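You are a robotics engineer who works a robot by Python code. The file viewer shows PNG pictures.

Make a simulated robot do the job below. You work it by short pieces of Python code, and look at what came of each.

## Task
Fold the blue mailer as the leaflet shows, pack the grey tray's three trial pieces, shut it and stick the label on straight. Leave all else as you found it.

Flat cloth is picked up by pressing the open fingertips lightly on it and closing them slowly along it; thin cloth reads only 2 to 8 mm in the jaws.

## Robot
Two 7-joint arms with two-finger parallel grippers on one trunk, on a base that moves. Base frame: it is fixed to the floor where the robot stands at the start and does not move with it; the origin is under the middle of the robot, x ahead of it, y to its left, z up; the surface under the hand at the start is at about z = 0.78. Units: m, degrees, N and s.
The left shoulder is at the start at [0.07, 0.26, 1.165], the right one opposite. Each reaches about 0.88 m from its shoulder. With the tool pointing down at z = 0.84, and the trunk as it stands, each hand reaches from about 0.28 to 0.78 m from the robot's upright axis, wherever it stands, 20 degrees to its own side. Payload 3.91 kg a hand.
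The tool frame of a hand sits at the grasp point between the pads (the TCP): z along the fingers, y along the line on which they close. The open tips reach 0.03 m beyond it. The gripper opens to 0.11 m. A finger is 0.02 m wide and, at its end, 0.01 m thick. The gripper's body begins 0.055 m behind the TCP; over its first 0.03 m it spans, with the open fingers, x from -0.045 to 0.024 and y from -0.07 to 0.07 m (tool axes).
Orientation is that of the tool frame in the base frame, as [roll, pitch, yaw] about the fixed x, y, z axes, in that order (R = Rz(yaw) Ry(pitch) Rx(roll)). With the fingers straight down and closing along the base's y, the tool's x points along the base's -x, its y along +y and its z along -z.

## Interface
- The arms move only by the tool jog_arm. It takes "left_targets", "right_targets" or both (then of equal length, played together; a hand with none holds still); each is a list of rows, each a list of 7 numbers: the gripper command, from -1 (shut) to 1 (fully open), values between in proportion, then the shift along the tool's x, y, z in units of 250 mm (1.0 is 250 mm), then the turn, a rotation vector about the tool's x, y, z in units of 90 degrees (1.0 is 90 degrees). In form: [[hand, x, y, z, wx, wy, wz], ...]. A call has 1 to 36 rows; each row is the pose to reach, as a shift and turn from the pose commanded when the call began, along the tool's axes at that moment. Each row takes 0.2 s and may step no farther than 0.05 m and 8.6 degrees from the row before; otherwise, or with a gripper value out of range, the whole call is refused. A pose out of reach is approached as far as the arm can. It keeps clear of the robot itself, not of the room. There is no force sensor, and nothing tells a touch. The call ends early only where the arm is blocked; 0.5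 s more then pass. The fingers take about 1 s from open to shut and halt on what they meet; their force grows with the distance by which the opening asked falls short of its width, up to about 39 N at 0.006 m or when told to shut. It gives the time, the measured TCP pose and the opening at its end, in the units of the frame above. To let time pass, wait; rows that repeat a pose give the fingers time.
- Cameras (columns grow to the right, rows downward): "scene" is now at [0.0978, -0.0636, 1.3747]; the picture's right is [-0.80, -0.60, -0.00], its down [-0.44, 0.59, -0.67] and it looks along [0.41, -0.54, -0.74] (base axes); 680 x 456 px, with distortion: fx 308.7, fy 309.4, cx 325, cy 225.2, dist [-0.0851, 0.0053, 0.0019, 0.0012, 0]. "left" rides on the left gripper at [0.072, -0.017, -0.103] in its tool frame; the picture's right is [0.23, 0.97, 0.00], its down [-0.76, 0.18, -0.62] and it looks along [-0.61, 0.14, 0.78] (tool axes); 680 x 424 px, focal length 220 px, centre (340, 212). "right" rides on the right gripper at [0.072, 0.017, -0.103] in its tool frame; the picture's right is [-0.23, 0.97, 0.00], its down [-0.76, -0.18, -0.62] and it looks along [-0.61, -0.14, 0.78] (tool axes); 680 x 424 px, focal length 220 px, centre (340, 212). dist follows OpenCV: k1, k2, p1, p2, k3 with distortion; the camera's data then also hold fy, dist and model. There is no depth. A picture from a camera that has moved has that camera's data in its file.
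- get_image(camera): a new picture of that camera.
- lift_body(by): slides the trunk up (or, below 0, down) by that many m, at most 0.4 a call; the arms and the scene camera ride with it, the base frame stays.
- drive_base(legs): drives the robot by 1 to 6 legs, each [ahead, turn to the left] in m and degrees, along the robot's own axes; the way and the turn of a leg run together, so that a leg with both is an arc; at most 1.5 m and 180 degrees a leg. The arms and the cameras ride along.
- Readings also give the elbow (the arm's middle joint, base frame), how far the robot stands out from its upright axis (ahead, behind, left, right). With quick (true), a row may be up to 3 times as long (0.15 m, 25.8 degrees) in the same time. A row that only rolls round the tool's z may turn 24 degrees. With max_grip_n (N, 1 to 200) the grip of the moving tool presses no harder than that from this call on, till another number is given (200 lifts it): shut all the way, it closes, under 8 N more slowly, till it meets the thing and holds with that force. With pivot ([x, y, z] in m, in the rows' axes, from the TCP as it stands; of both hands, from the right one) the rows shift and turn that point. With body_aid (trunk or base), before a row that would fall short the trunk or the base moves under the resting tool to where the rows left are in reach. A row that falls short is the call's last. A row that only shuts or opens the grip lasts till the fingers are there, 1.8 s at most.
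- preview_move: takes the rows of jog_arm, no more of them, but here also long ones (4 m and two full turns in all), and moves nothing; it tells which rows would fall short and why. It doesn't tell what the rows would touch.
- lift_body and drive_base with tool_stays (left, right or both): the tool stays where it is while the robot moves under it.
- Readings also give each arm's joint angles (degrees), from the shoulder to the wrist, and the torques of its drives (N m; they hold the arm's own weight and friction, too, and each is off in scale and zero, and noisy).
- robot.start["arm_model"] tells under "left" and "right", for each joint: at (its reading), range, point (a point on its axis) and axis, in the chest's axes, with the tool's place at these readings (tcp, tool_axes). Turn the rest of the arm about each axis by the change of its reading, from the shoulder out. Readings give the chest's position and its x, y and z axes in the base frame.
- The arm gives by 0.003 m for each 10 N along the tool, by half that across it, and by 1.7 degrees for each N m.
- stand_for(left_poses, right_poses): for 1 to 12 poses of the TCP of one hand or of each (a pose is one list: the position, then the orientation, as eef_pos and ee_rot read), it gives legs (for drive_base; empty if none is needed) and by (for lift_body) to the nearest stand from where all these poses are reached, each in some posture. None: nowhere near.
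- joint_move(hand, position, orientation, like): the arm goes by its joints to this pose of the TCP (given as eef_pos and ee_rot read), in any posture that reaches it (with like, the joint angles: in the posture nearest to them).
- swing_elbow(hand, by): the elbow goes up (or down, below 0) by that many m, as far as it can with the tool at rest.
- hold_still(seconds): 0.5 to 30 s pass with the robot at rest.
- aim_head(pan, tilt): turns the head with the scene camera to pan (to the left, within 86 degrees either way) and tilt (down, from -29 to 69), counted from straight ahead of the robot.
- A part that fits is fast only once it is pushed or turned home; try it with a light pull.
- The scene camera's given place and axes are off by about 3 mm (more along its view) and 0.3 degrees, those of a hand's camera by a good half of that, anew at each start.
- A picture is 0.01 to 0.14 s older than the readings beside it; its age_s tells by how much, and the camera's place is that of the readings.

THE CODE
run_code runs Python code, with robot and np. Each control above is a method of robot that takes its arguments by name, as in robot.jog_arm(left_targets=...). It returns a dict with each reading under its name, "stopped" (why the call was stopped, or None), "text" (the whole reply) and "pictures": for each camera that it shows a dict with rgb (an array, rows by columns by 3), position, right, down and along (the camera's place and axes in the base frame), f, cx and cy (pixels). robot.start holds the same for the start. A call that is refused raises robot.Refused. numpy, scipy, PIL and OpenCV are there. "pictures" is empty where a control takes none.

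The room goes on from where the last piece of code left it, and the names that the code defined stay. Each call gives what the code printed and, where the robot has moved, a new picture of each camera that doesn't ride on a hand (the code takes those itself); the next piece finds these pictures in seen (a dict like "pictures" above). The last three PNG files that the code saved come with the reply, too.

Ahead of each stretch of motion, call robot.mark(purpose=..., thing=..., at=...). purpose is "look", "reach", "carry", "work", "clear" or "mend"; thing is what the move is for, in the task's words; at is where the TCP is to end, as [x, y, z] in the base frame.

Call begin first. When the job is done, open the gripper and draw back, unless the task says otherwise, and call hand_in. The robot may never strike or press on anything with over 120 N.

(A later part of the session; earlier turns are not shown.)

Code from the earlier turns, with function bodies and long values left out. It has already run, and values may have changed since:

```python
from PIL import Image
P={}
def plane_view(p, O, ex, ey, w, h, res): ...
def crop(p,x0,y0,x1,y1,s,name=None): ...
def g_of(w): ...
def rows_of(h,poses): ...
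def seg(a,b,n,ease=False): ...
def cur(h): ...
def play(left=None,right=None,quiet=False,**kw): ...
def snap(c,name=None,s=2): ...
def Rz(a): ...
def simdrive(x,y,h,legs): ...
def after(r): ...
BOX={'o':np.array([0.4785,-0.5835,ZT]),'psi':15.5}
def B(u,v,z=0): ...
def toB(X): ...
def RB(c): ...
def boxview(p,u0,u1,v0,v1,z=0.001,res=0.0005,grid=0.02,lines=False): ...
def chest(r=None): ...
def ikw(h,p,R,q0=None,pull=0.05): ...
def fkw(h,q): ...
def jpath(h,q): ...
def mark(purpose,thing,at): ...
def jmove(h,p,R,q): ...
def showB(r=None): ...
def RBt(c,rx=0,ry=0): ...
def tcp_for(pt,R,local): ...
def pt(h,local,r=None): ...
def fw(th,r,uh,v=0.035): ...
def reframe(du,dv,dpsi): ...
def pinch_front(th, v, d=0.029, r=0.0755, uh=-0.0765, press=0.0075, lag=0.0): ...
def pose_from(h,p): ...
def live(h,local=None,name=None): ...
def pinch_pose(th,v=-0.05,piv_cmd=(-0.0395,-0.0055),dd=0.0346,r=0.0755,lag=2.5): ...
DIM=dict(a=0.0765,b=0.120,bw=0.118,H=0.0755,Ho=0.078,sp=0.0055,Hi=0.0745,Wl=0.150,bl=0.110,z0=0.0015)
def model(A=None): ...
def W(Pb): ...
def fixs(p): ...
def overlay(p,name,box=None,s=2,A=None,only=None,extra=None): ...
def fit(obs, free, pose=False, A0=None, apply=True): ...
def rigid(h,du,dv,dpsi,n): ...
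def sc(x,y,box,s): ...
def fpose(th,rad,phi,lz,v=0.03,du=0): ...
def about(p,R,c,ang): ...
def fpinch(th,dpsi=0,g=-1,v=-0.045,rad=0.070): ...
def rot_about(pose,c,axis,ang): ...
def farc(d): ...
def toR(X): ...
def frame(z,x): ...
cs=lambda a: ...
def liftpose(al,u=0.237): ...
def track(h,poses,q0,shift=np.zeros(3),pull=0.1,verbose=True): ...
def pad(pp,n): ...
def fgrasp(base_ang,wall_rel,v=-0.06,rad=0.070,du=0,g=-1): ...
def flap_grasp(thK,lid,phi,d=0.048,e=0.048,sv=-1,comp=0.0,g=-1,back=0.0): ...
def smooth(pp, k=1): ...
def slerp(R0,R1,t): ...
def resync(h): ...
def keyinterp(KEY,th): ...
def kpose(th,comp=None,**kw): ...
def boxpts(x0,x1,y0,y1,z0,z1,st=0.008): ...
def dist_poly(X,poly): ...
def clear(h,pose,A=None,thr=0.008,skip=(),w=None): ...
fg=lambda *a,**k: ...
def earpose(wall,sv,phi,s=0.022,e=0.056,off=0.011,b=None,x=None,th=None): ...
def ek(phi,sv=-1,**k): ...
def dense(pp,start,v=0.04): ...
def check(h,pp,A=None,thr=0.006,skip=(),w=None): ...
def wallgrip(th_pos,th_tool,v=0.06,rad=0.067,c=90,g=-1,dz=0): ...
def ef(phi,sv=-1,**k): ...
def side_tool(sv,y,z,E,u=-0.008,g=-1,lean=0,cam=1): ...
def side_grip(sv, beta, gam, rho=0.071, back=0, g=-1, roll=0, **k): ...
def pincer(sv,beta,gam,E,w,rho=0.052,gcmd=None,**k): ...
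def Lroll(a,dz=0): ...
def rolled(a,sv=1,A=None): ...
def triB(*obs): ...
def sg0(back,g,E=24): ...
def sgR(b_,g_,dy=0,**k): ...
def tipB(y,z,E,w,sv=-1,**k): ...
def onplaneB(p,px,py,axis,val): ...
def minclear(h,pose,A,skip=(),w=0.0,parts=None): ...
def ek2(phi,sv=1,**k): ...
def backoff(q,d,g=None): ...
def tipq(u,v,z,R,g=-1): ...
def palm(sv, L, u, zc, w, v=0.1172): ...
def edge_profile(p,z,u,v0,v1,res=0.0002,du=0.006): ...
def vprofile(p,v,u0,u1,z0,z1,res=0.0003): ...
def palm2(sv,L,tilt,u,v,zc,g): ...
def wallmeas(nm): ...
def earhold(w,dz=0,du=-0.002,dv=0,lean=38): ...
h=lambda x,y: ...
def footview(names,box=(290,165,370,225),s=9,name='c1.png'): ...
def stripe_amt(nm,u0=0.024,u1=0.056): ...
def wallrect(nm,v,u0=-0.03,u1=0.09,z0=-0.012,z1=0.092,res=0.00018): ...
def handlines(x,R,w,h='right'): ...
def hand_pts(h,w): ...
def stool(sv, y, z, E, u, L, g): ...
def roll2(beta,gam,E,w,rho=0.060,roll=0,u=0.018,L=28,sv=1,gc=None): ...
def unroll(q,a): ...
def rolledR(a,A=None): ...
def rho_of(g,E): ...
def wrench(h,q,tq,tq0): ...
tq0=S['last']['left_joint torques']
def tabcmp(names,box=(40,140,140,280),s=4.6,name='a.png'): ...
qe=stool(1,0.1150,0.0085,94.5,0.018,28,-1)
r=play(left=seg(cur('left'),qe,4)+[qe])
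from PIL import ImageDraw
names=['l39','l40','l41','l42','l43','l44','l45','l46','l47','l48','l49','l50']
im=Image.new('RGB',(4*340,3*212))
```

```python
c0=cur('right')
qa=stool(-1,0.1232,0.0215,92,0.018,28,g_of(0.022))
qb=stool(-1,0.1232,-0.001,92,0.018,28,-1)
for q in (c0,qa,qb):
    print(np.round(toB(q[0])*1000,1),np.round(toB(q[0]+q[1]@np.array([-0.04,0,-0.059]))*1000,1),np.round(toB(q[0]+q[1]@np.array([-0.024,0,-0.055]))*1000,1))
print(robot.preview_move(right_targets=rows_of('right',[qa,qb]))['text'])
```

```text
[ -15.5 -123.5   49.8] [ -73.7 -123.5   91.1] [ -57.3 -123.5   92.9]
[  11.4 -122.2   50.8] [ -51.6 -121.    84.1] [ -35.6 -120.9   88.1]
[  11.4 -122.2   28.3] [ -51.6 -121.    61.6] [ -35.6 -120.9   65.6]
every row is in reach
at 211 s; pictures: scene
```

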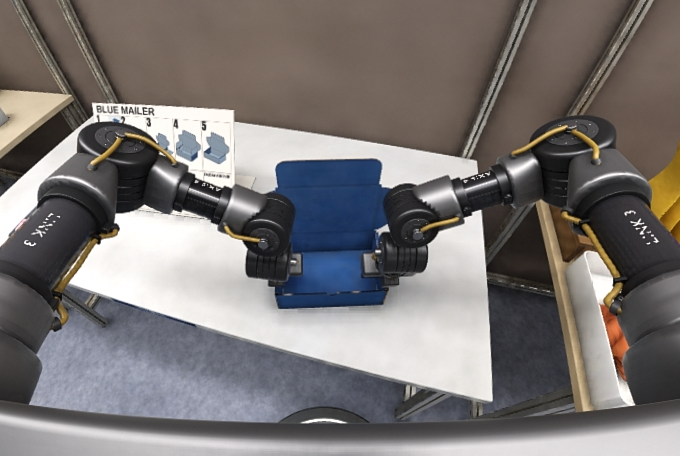

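```python
mark('mend','right inner wall: tabs only partly in, shift the palm over its top',qa[0])
c0=cur('right')
o1=(c0[0]+[0,0,0.003],c0[1],g_of(0.024))
qa=stool(-1,0.1232,0.0215,92,0.018,28,g_of(0.024))
r=play(right=[o1,o1]+seg(o1,qa,3)+[(qa[0],qa[1],-1)],max_grip_n=200)
showB()
tq0R=r['right_joint torques']
x,R=live('right',[-0.04,0,-0.059],name='r_p4')
P['l_p4']=snap('left')
tabcmp(['l_p3','l_p4'],box=(545,170,645,320),s=6)
```

```text
t 213.1 stopped None
  left [0.4127, -0.5063, 0.8238] [-178.3, -26.4, 15.1] w 0.0091 err mm [-1.8  0.8  6. ] deg [-3.3  0.7 -0.2]
     q [81.3, 9.1, -119.5, 104.1, -67.0, -41.6, 8.0] tq [22.94, -4.84, 5.74, -0.16, -0.04, -1.42, -0.25] elb [0.3165, -0.3377, 1.1792]
  right [0.4806, -0.7323, 0.8287] [178.9, -28.0, 16.7] w 0.009 err mm [ 0.8  0.5 -2.1] deg [1.  0.3 0. ]
     q [83.2, 14.8, -121.7, 106.4, -58.1, -43.3, -4.3] tq [22.38, -3.96, 9.97, 4.96, 1.38, -0.22, -0.37] elb [0.4599, -0.9466, 1.1936]
  base [-0.0446, -0.7252, 13.4] chest [-0.0434, -0.725, 1.2539] out [0.543, 0.284, 0.362, 0.402]
  B left tcp [ 10.  114.   43.8] tip [ 23.3 114.7  16.9] errB [-1.5  1.3  6. ] w 0.0091
  B right tcp [  12.3 -122.    48.7] tip [  26.4 -122.4   22.2] errB [ 0.9  0.2 -2.1] w 0.009
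  live right tcp [  11.9 -121.7   49.7] err [ 0.5  0.5 -1.1] [ 0.9 -0.2 -0. ] ('pt', array([ -51.2, -121. ,   82.8]))
at 213 s; pictures: scene, r_p4.png, a.png
```

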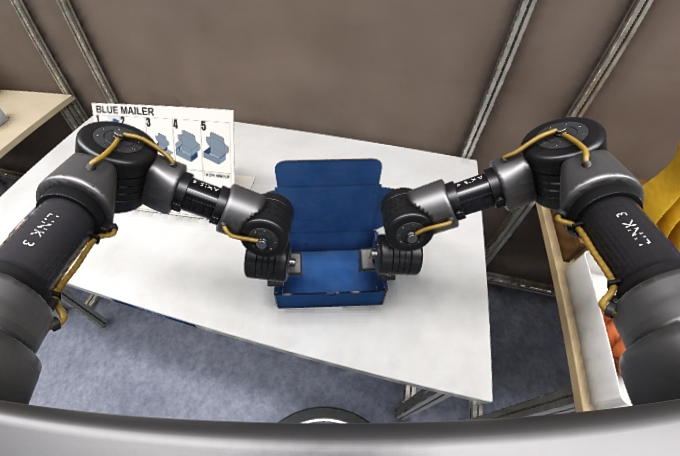

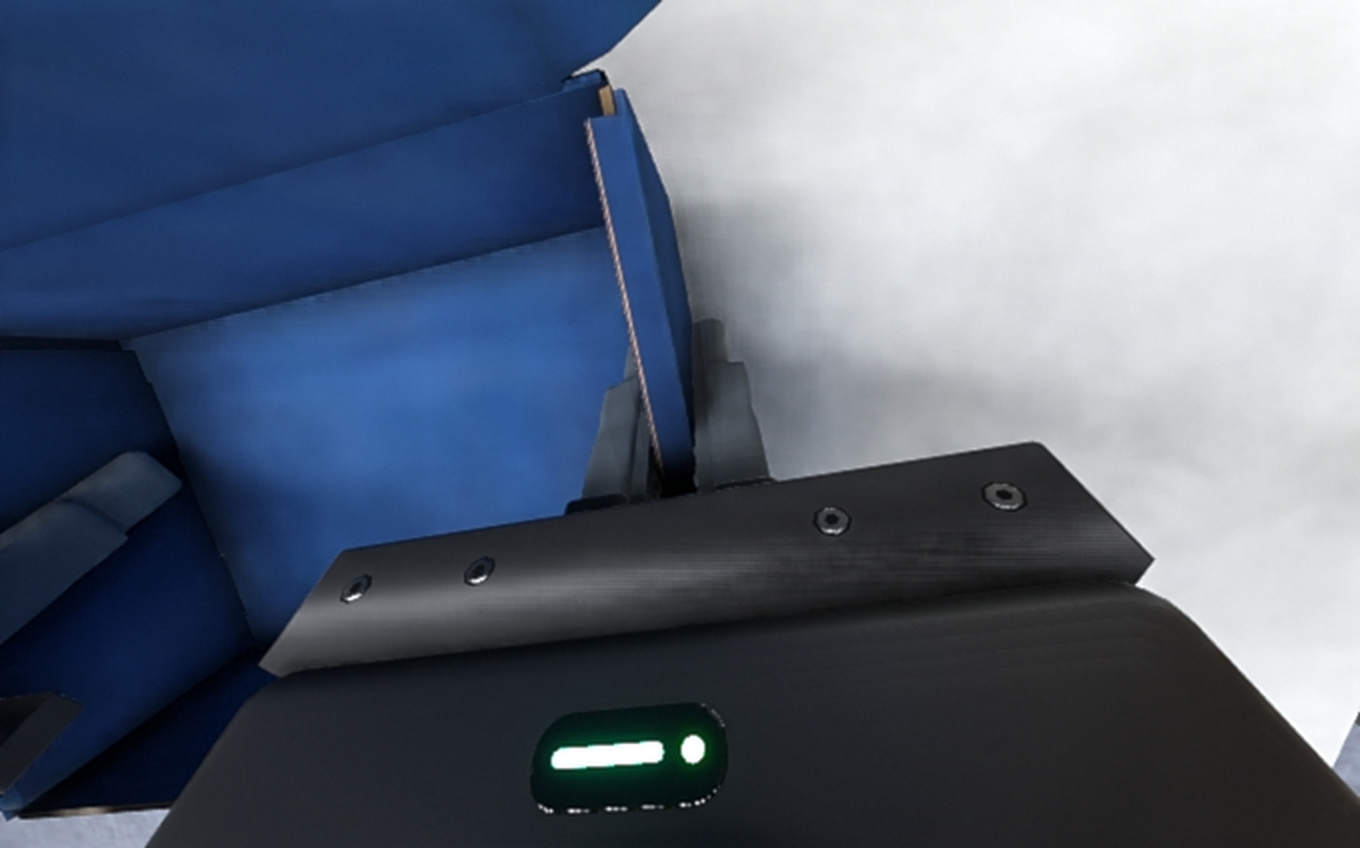

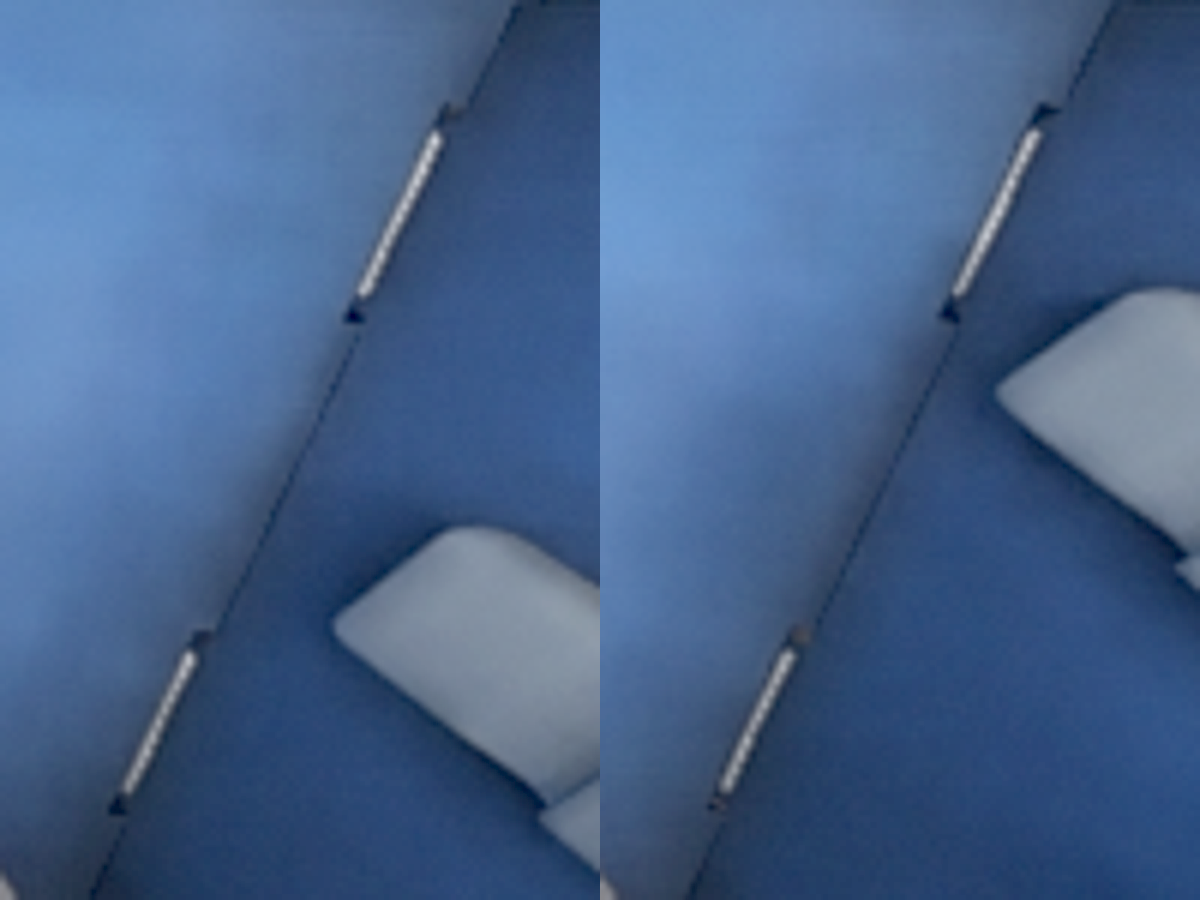

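```python
qb=stool(-1,0.1232,0.001,92.5,0.018,28,-1)
mark('work','right inner wall: press its top down so the tabs go home',qb[0])
r=play(right=seg(cur('right'),qb,6)+[qb],max_grip_n=12)
x,R=live('right',[-0.04,0,-0.059],name='r_p5')
wrench('right',r['right_joint angles'],r['right_joint torques'],tq0R)
P['l_p5']=snap('left')
tabcmp(['l_p4','l_p5'],box=(545,170,645,320),s=6)
```

```text
t 214.6 stopped None
  left [0.4126, -0.5072, 0.8221] [-178.3, -26.0, 15.3] w 0.0091 err mm [-1.9 -0.1  4.3] deg [-3.4  1.1  0. ]
     q [81.2, 9.2, -119.4, 103.5, -66.6, -40.9, 7.3] tq [22.99, -4.97, 6.86, 0.23, -0.27, -0.97, -0.3] elb [0.3159, -0.3351, 1.1793]
  right [0.4798, -0.733, 0.8221] [179.0, -25.9, 16.9] w 0.0096 err mm [ 0.1 -0.5 11.8] deg [0.9 2.5 0.3]
     q [82.6, 15.0, -121.4, 104.5, -57.1, -40.6, -6.8] tq [4.65, -5.42, 2.3, 3.7, 1.75, 1.94, -0.23] elb [0.4589, -0.9473, 1.1896]
  base [-0.0446, -0.7252, 13.4] chest [-0.0475, -0.7267, 1.2545] out [0.548, 0.284, 0.362, 0.403]
  live right tcp [  10.7 -120.1   43.5] err [-0.7  1.9 13.2] [1.4 2.  0.1] ('pt', array([ -51. , -119.6,   79.1]))
force on hand (box axes) [-1.2 -6.8 42.4] moment about tip [1.3  1.67 0.77] res [-0.7  0.3  0.5 -0.  -0.1 -0.  -0. ]
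at 215 s; pictures: scene, r_p5.png, a.png
```

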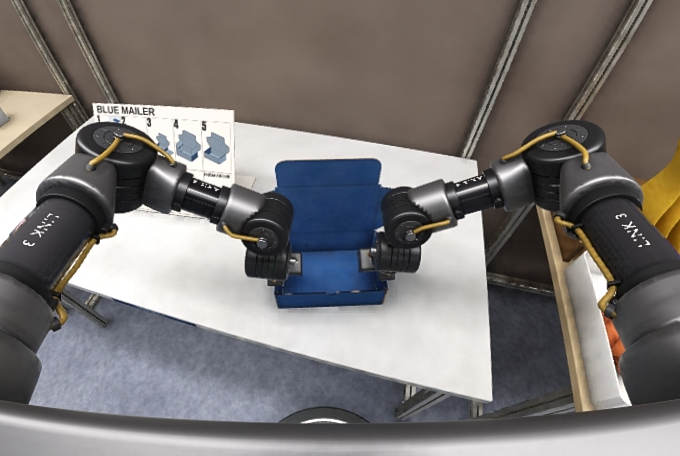

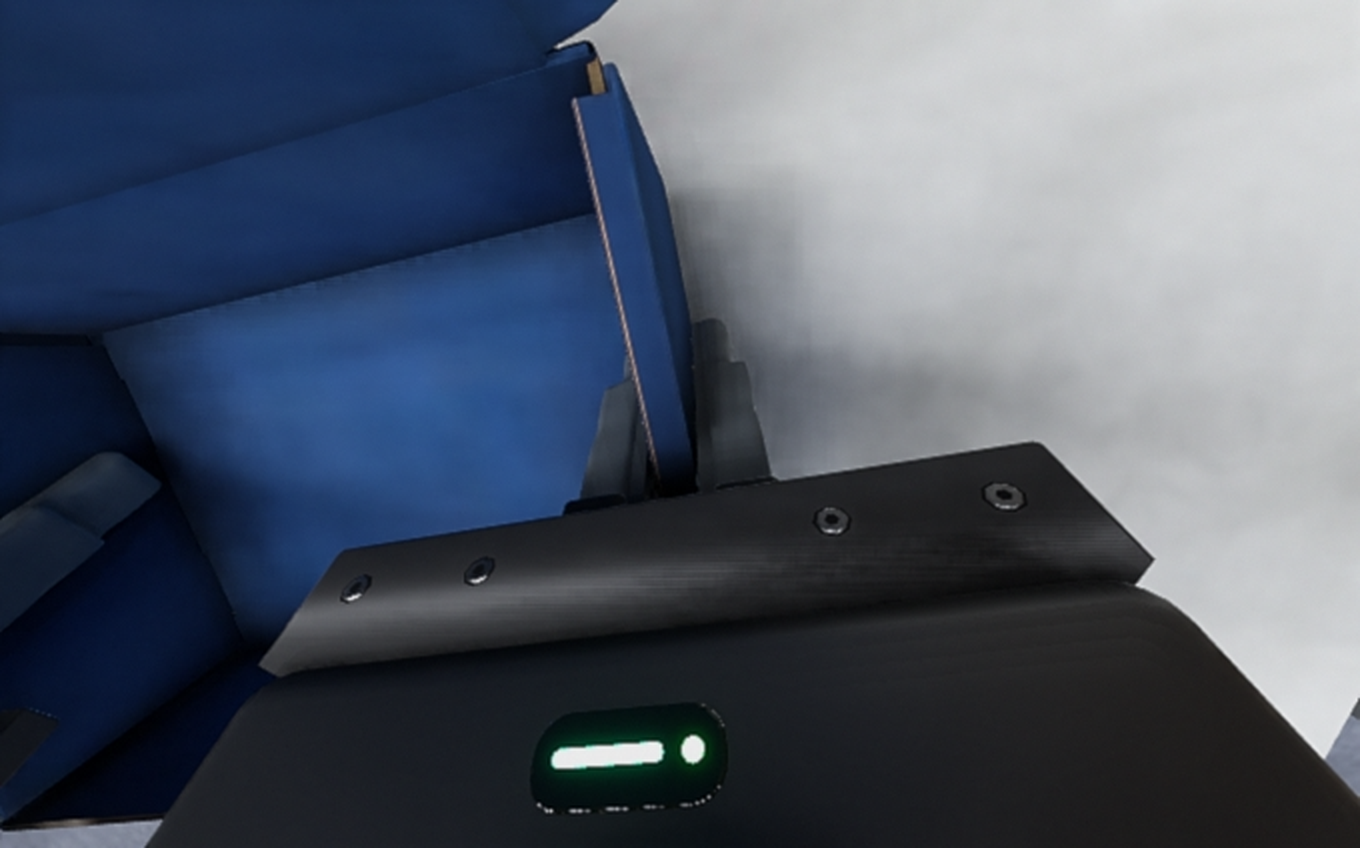

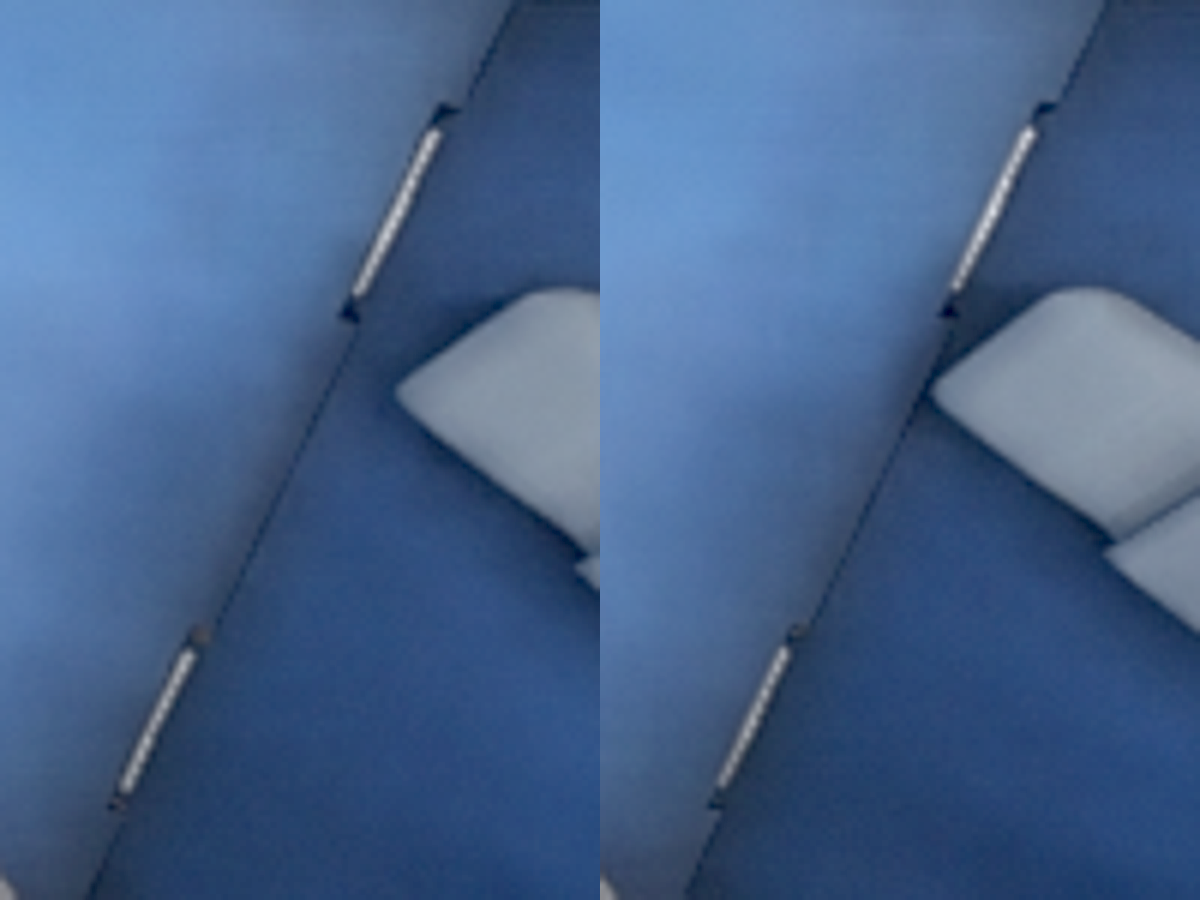

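```python
names=['r49','r51','r52','r53','r_now','r_p3']
im=Image.new('RGB',(3*500,2*600))
for i,nm in enumerate(names):
    c=crop(P[nm],20,90,220,330,2.5); a=np.array(c).astype(float); c=Image.fromarray(np.clip((a/255)**0.6*255*1.1,0,255).astype(np.uint8))
    d=ImageDraw.Draw(c); d.text((4,4),nm,fill=(255,255,0)); im.paste(c,(500*(i%3),600*(i//3)))
im.save('a.png')
names=['l48','l49','l50','l51','l52','l53']
im=Image.new('RGB',(3*500,2*500))
for i,nm in enumerate(names):
    c=crop(P[nm],280,0,530,250,2); a=np.array(c).astype(float); c=Image.fromarray(np.clip((a/255)**0.7*255*1.05,0,255).astype(np.uint8))
    d=ImageDraw.Draw(c); d.text((4,4),nm,fill=(255,255,0)); im.paste(c,(500*(i%3),500*(i//3)))
im.save('b.png')
```

```text
at 215 s; pictures: a.png, b.png
```

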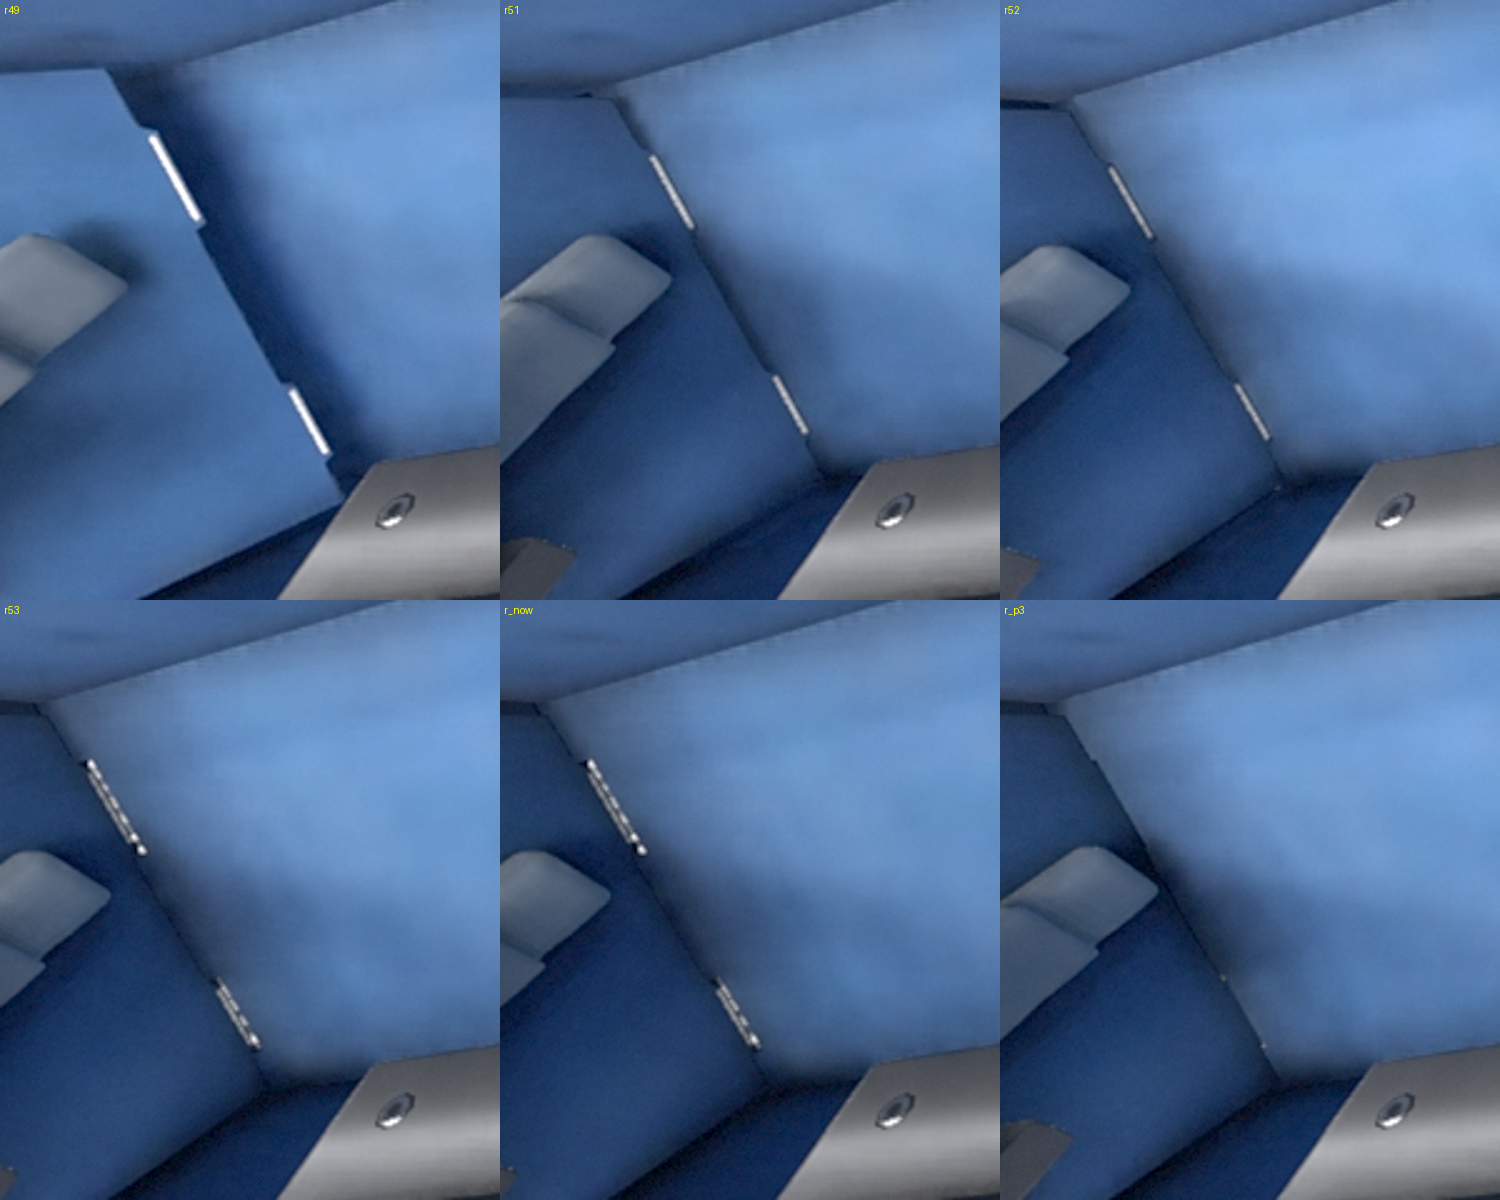

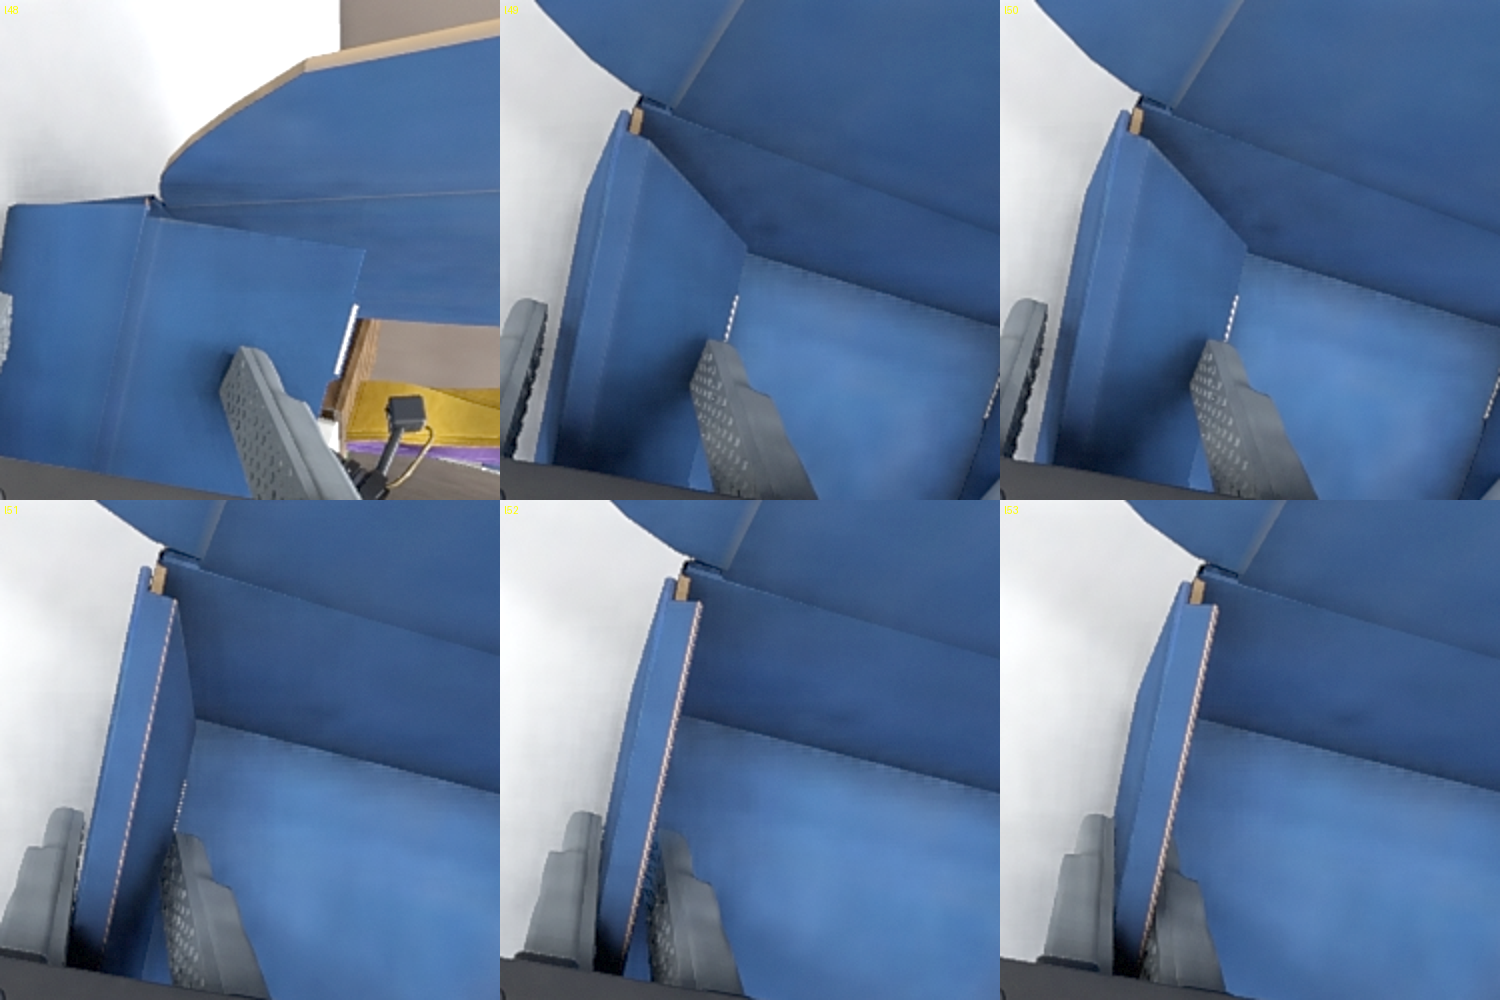

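```python
names=['l40','l41','l42','l43','l44','l45','l46']
box=(290,165,370,225); s=6
w,h_=int((box[2]-box[0])*s),int((box[3]-box[1])*s)
im=Image.new('RGB',(w*3,h_*3))
for i,nm in enumerate(names):
    a=np.array(crop(P[nm],*box,s)).astype(float); c=Image.fromarray(np.clip((a/255)**0.6*255*1.15,0,255).astype(np.uint8)); ImageDraw.Draw(c).text((4,4),nm,fill=(255,255,0)); im.paste(c,(w*(i%3),h_*(i//3)))
im.save('a.png')
# rectified views of the wall feet onto the floor plane (z=2.75mm)
def floorview(p,sv,res=0.0001):
    O=B(0.080,sv*0.100,0.00275); ex=-Rz(BOX['psi'])@[1,0,0]; ey=Rz(BOX['psi'])@[0,sv,0]
    a=plane_view(p,O,ex,ey,0.16,0.03,res).astype(float)
    return np.clip((a/255)**0.6*255*1.1,0,255).astype(np.uint8)
Image.fromarray(np.vstack([floorview(P['r_now'],1),floorview(P['r_p3'],1),floorview(P['l_p4'],-1),floorview(P['l_p5'],-1)])).save('b.png')
```

```text
at 215 s; pictures: a.png, b.png
```

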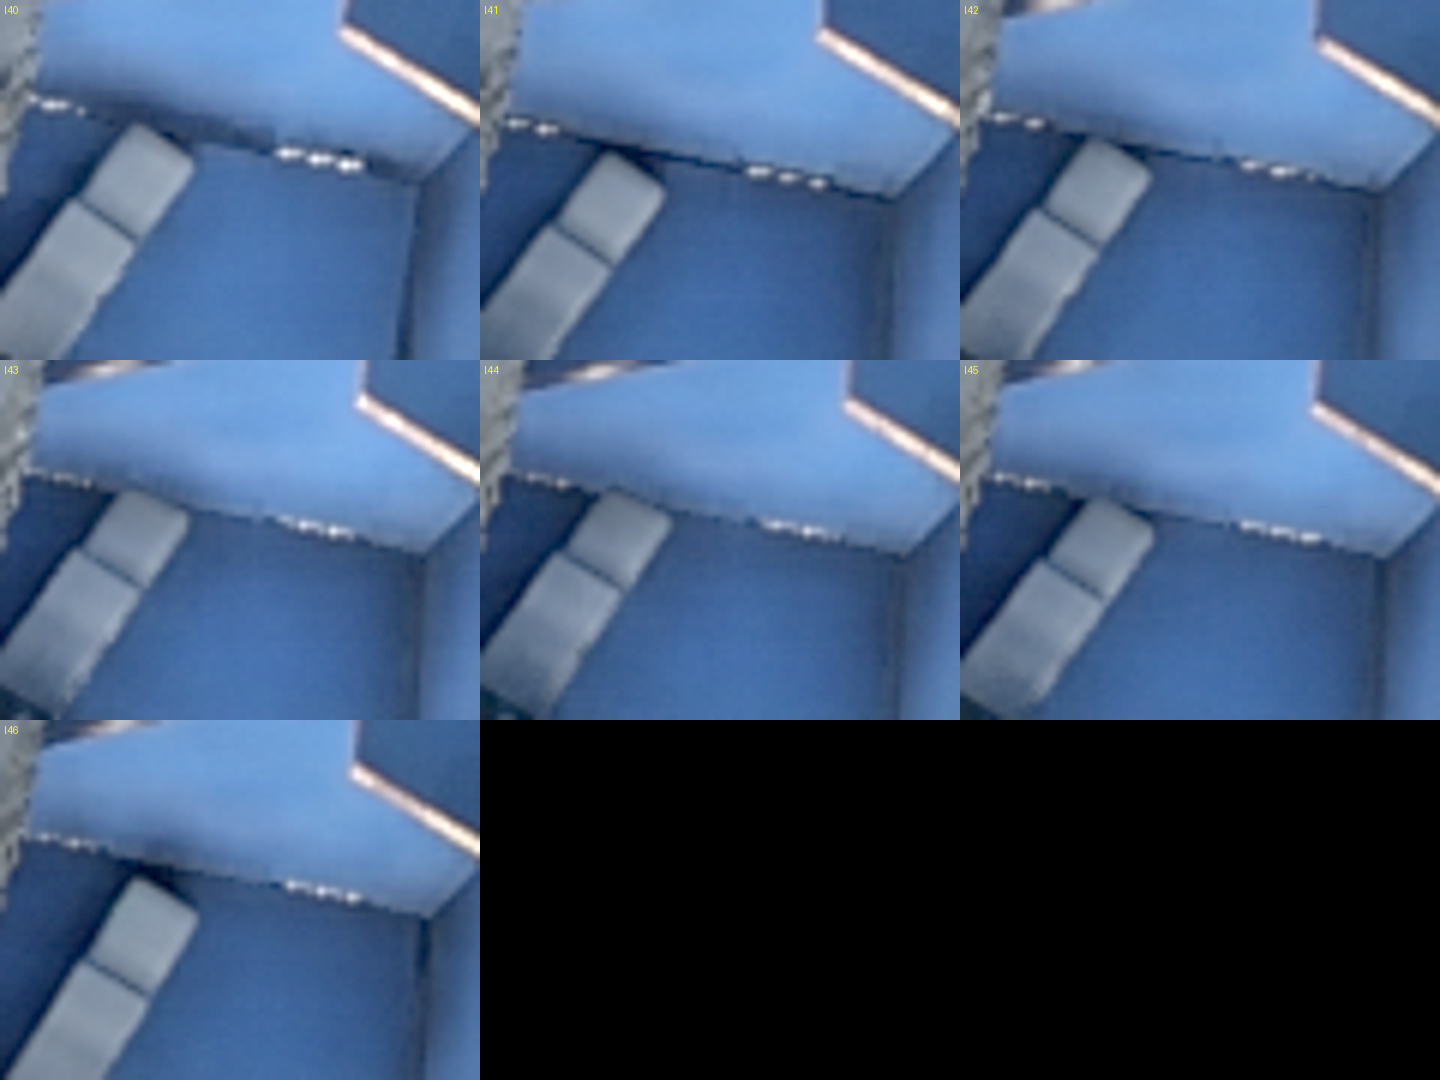

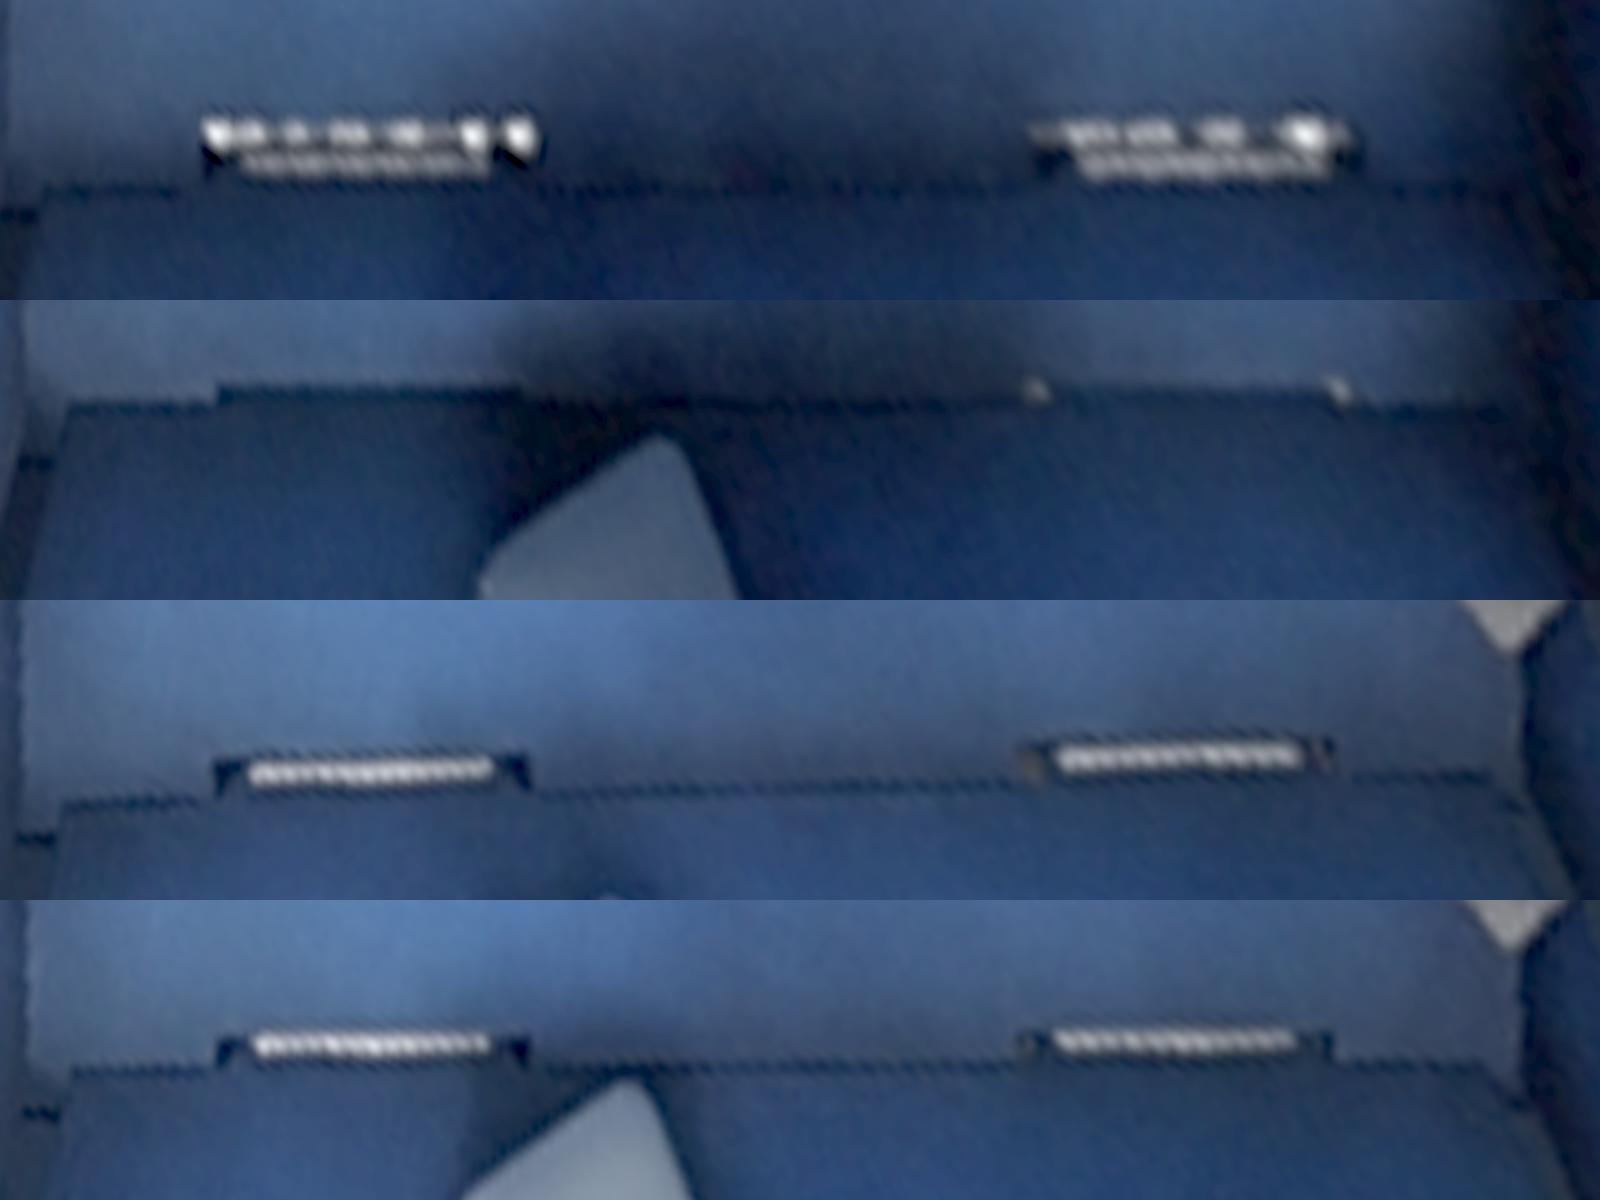

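```python
Uax=Rz(BOX['psi'])@np.array([1.,0,0]); Vax=Rz(BOX['psi'])@np.array([0,1.,0])
c0=cur('right')
pv=c0[0]+c0[1]@np.array([-0.04,0,-0.059])
q1=rot_about(c0,pv,Uax,-7)
print('tip before/after',np.round(toB(c0[0]+0.03*c0[1][:,2])*1000,1),np.round(toB(q1[0]+0.03*q1[1][:,2])*1000,1))
q1=(q1[0]+[0,0,0.0095]-0.002*Vax,q1[1],g_of(0.020))
mark('work','right inner wall: press its foot out against the ears',q1[0])
st=(c0[0],c0[1],g_of(0.011))
r=play(right=seg(st,q1,4)+[q1],max_grip_n=200)
x,R=live('right',[-0.04,0,-0.059],name='r_p6')
wrench('right',r['right_joint angles'],r['right_joint torques'],tq0R)
P['l_p6']=snap('left')
Image.fromarray(np.vstack([floorview(P['l_p4'],-1),floorview(P['l_p5'],-1),floorview(P['l_p6'],-1)])).save('b.png')
```

```text
tip before/after [  25.5 -123.1    3.9] [  25.5 -130.3    4.6]
t 216.0 stopped None
  left [0.412, -0.5073, 0.823] [-178.5, -26.6, 15.1] w 0.0091 err mm [-2.5 -0.2  5.2] deg [-3.4  0.5 -0.3]
     q [81.3, 8.9, -119.5, 104.0, -67.1, -41.7, 8.1] tq [22.16, -3.43, 4.12, -0.21, -0.5, -0.89, -0.15] elb [0.3191, -0.3387, 1.178]
  right [0.4791, -0.7349, 0.8248] [170.8, -25.7, 21.6] w 0.02 err mm [-2.3  3.4  4.5] deg [0.6 2.3 1.1]
     q [83.0, 10.0, -122.2, 102.9, -66.6, -40.0, -1.2] tq [18.72, -0.26, 3.35, 0.7, 0.23, -0.61, 0.31] elb [0.4555, -0.9141, 1.1903]
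  base [-0.0446, -0.7253, 13.4] chest [-0.0445, -0.7226, 1.2543] out [0.546, 0.284, 0.362, 0.366]
  live right tcp [   9.5 -122.    44.1] err [-1.9  5.9  3.9] [1.  1.8 1.1] ('pt', array([ -52.5, -118.3,   79. ]))
force on hand (box axes) [-5.4  4.1 19.8] moment about tip [1.3  1.49 1.19] res [ 1.2 -0.5 -0.9  0.1  0.1  0.   0. ]
at 216 s; pictures: scene, r_p6.png, b.png
```

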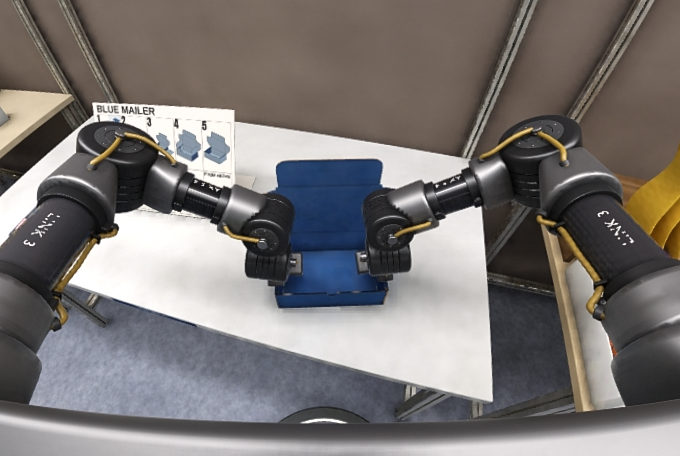

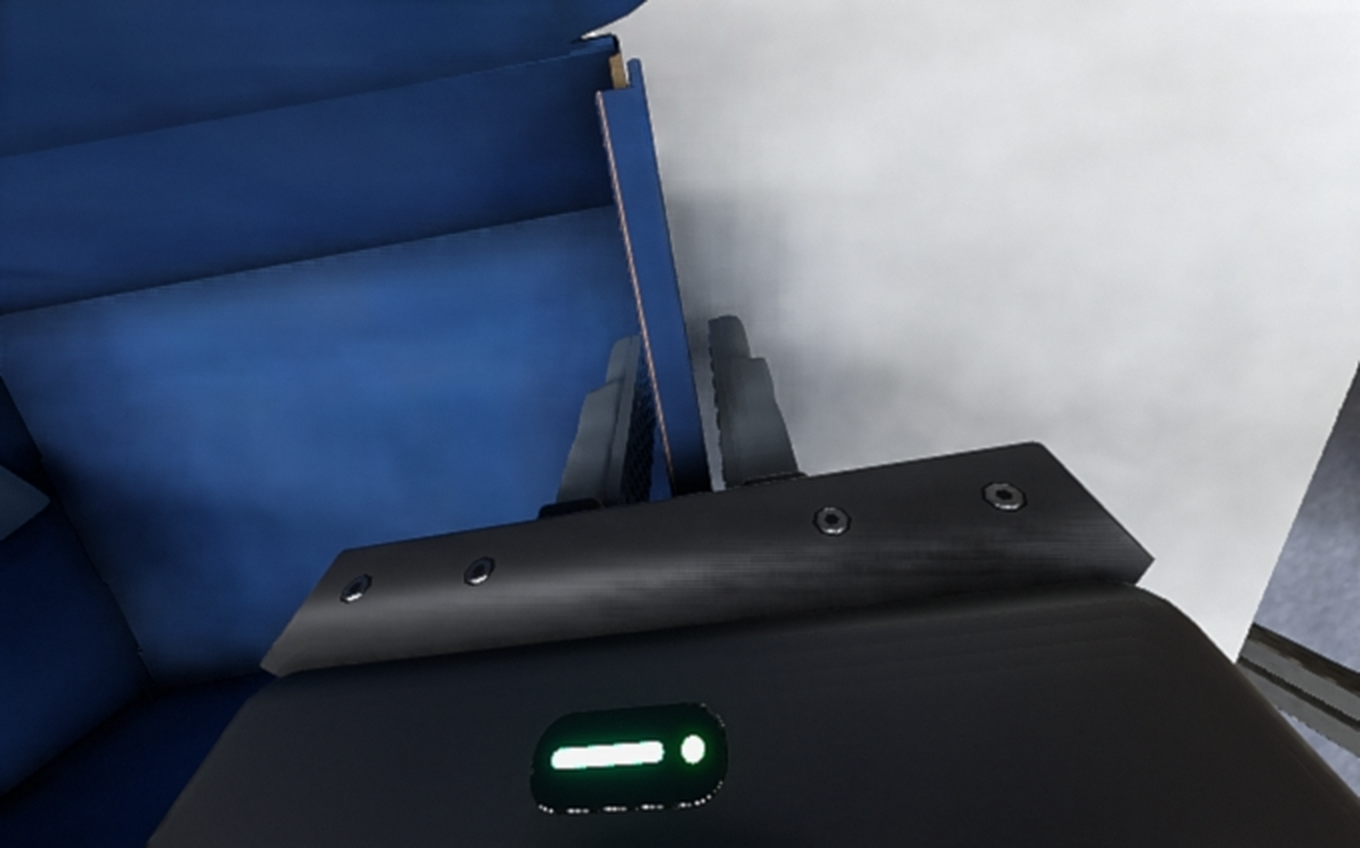

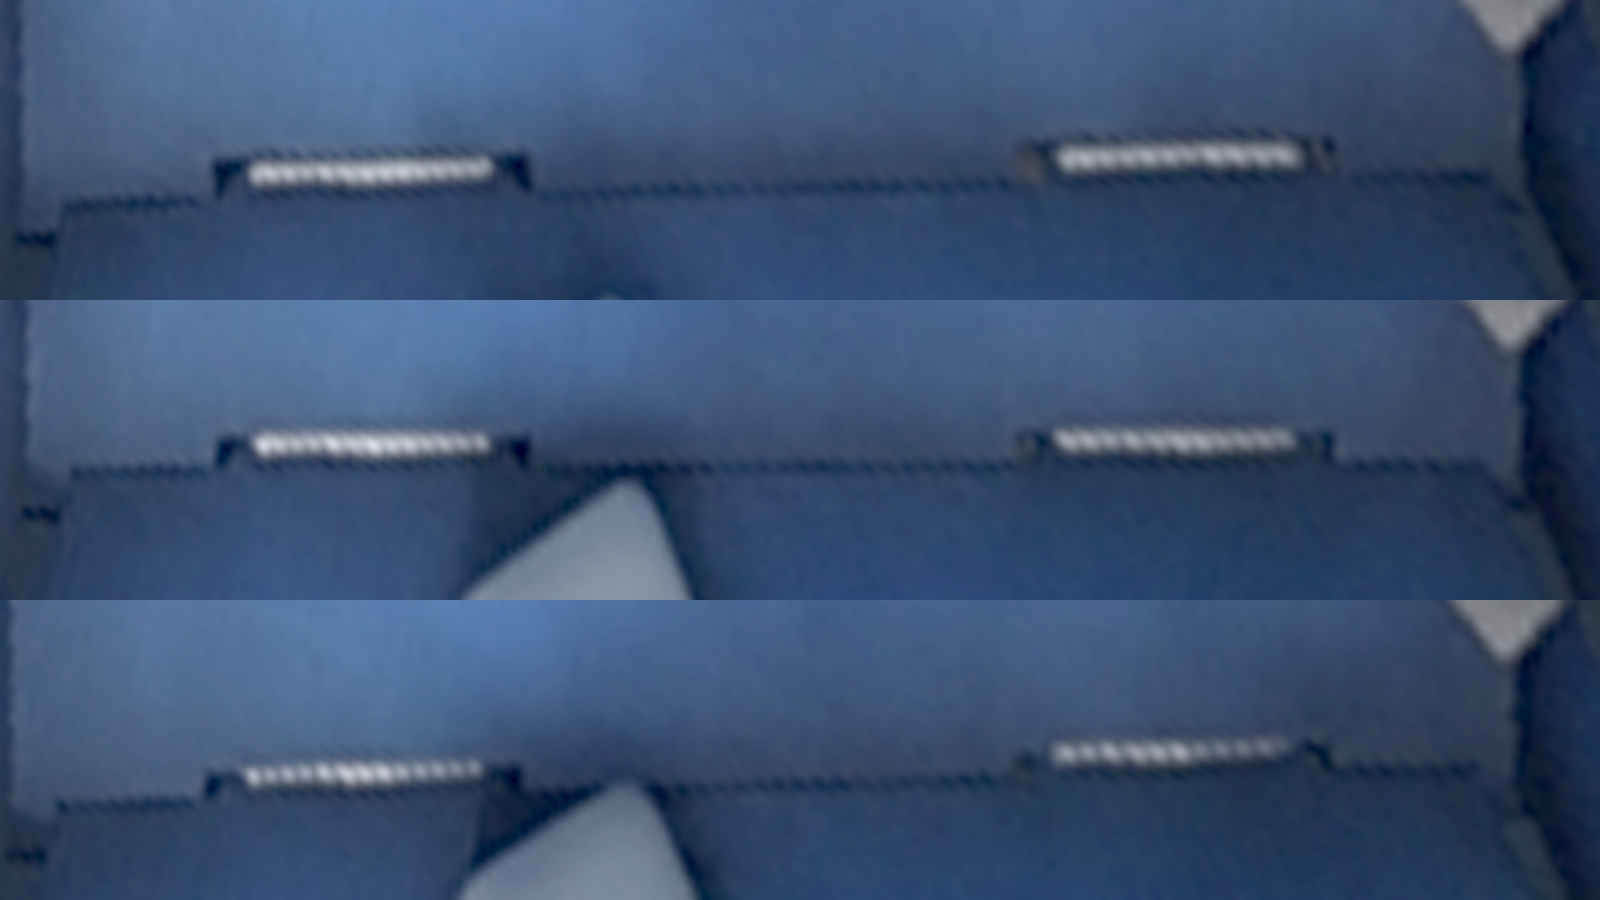

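```python
c0=cur('right'); q2=(c0[0]+[0,0,-0.0125],c0[1],c0[2])
mark('work','right inner wall: press its top down so the tabs go home',q2[0])
r=play(right=seg(c0,q2,4)+[q2])
x,R=live('right',[-0.04,0,-0.059],name='r_p7')
wrench('right',r['right_joint angles'],r['right_joint torques'],tq0R)
P['l_p7']=snap('left')
Image.fromarray(np.vstack([floorview(P['l_p5'],-1),floorview(P['l_p6'],-1),floorview(P['l_p7'],-1)])).save('b.png')
```

```text
t 217.1 stopped None
  left [0.4122, -0.5073, 0.8225] [-178.4, -26.2, 15.0] w 0.0091 err mm [-2.3 -0.2  4.7] deg [-3.4  0.9 -0.4]
     q [81.2, 9.1, -119.4, 103.5, -66.6, -41.2, 7.2] tq [21.6, -4.41, 5.41, 0.92, -0.54, -0.62, -0.25] elb [0.3177, -0.3353, 1.18]
  right [0.4782, -0.7332, 0.8219] [170.9, -24.6, 21.6] w 0.0196 err mm [-3.2  5.1 14.1] deg [0.3 3.3 1.2]
     q [82.7, 10.1, -122.0, 101.8, -65.7, -38.6, -3.1] tq [7.47, -1.51, 0.23, 1.75, 1.52, 0.54, 0.5] elb [0.4539, -0.9173, 1.1906]
  base [-0.0445, -0.7252, 13.4] chest [-0.0464, -0.7239, 1.2541] out [0.548, 0.284, 0.362, 0.367]
  live right tcp [   9.4 -121.7   41.7] err [-2.1  6.3 13.9] [1.1 3.  1.2] ('pt', array([ -51.9, -118.1,   77.9]))
force on hand (box axes) [-1.5  0.9 42.6] moment about tip [1.47 3.05 1.25] res [ 0.5 -0.2 -0.4  0.   0.   0.   0. ]
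at 217 s; pictures: scene, r_p7.png, b.png
```

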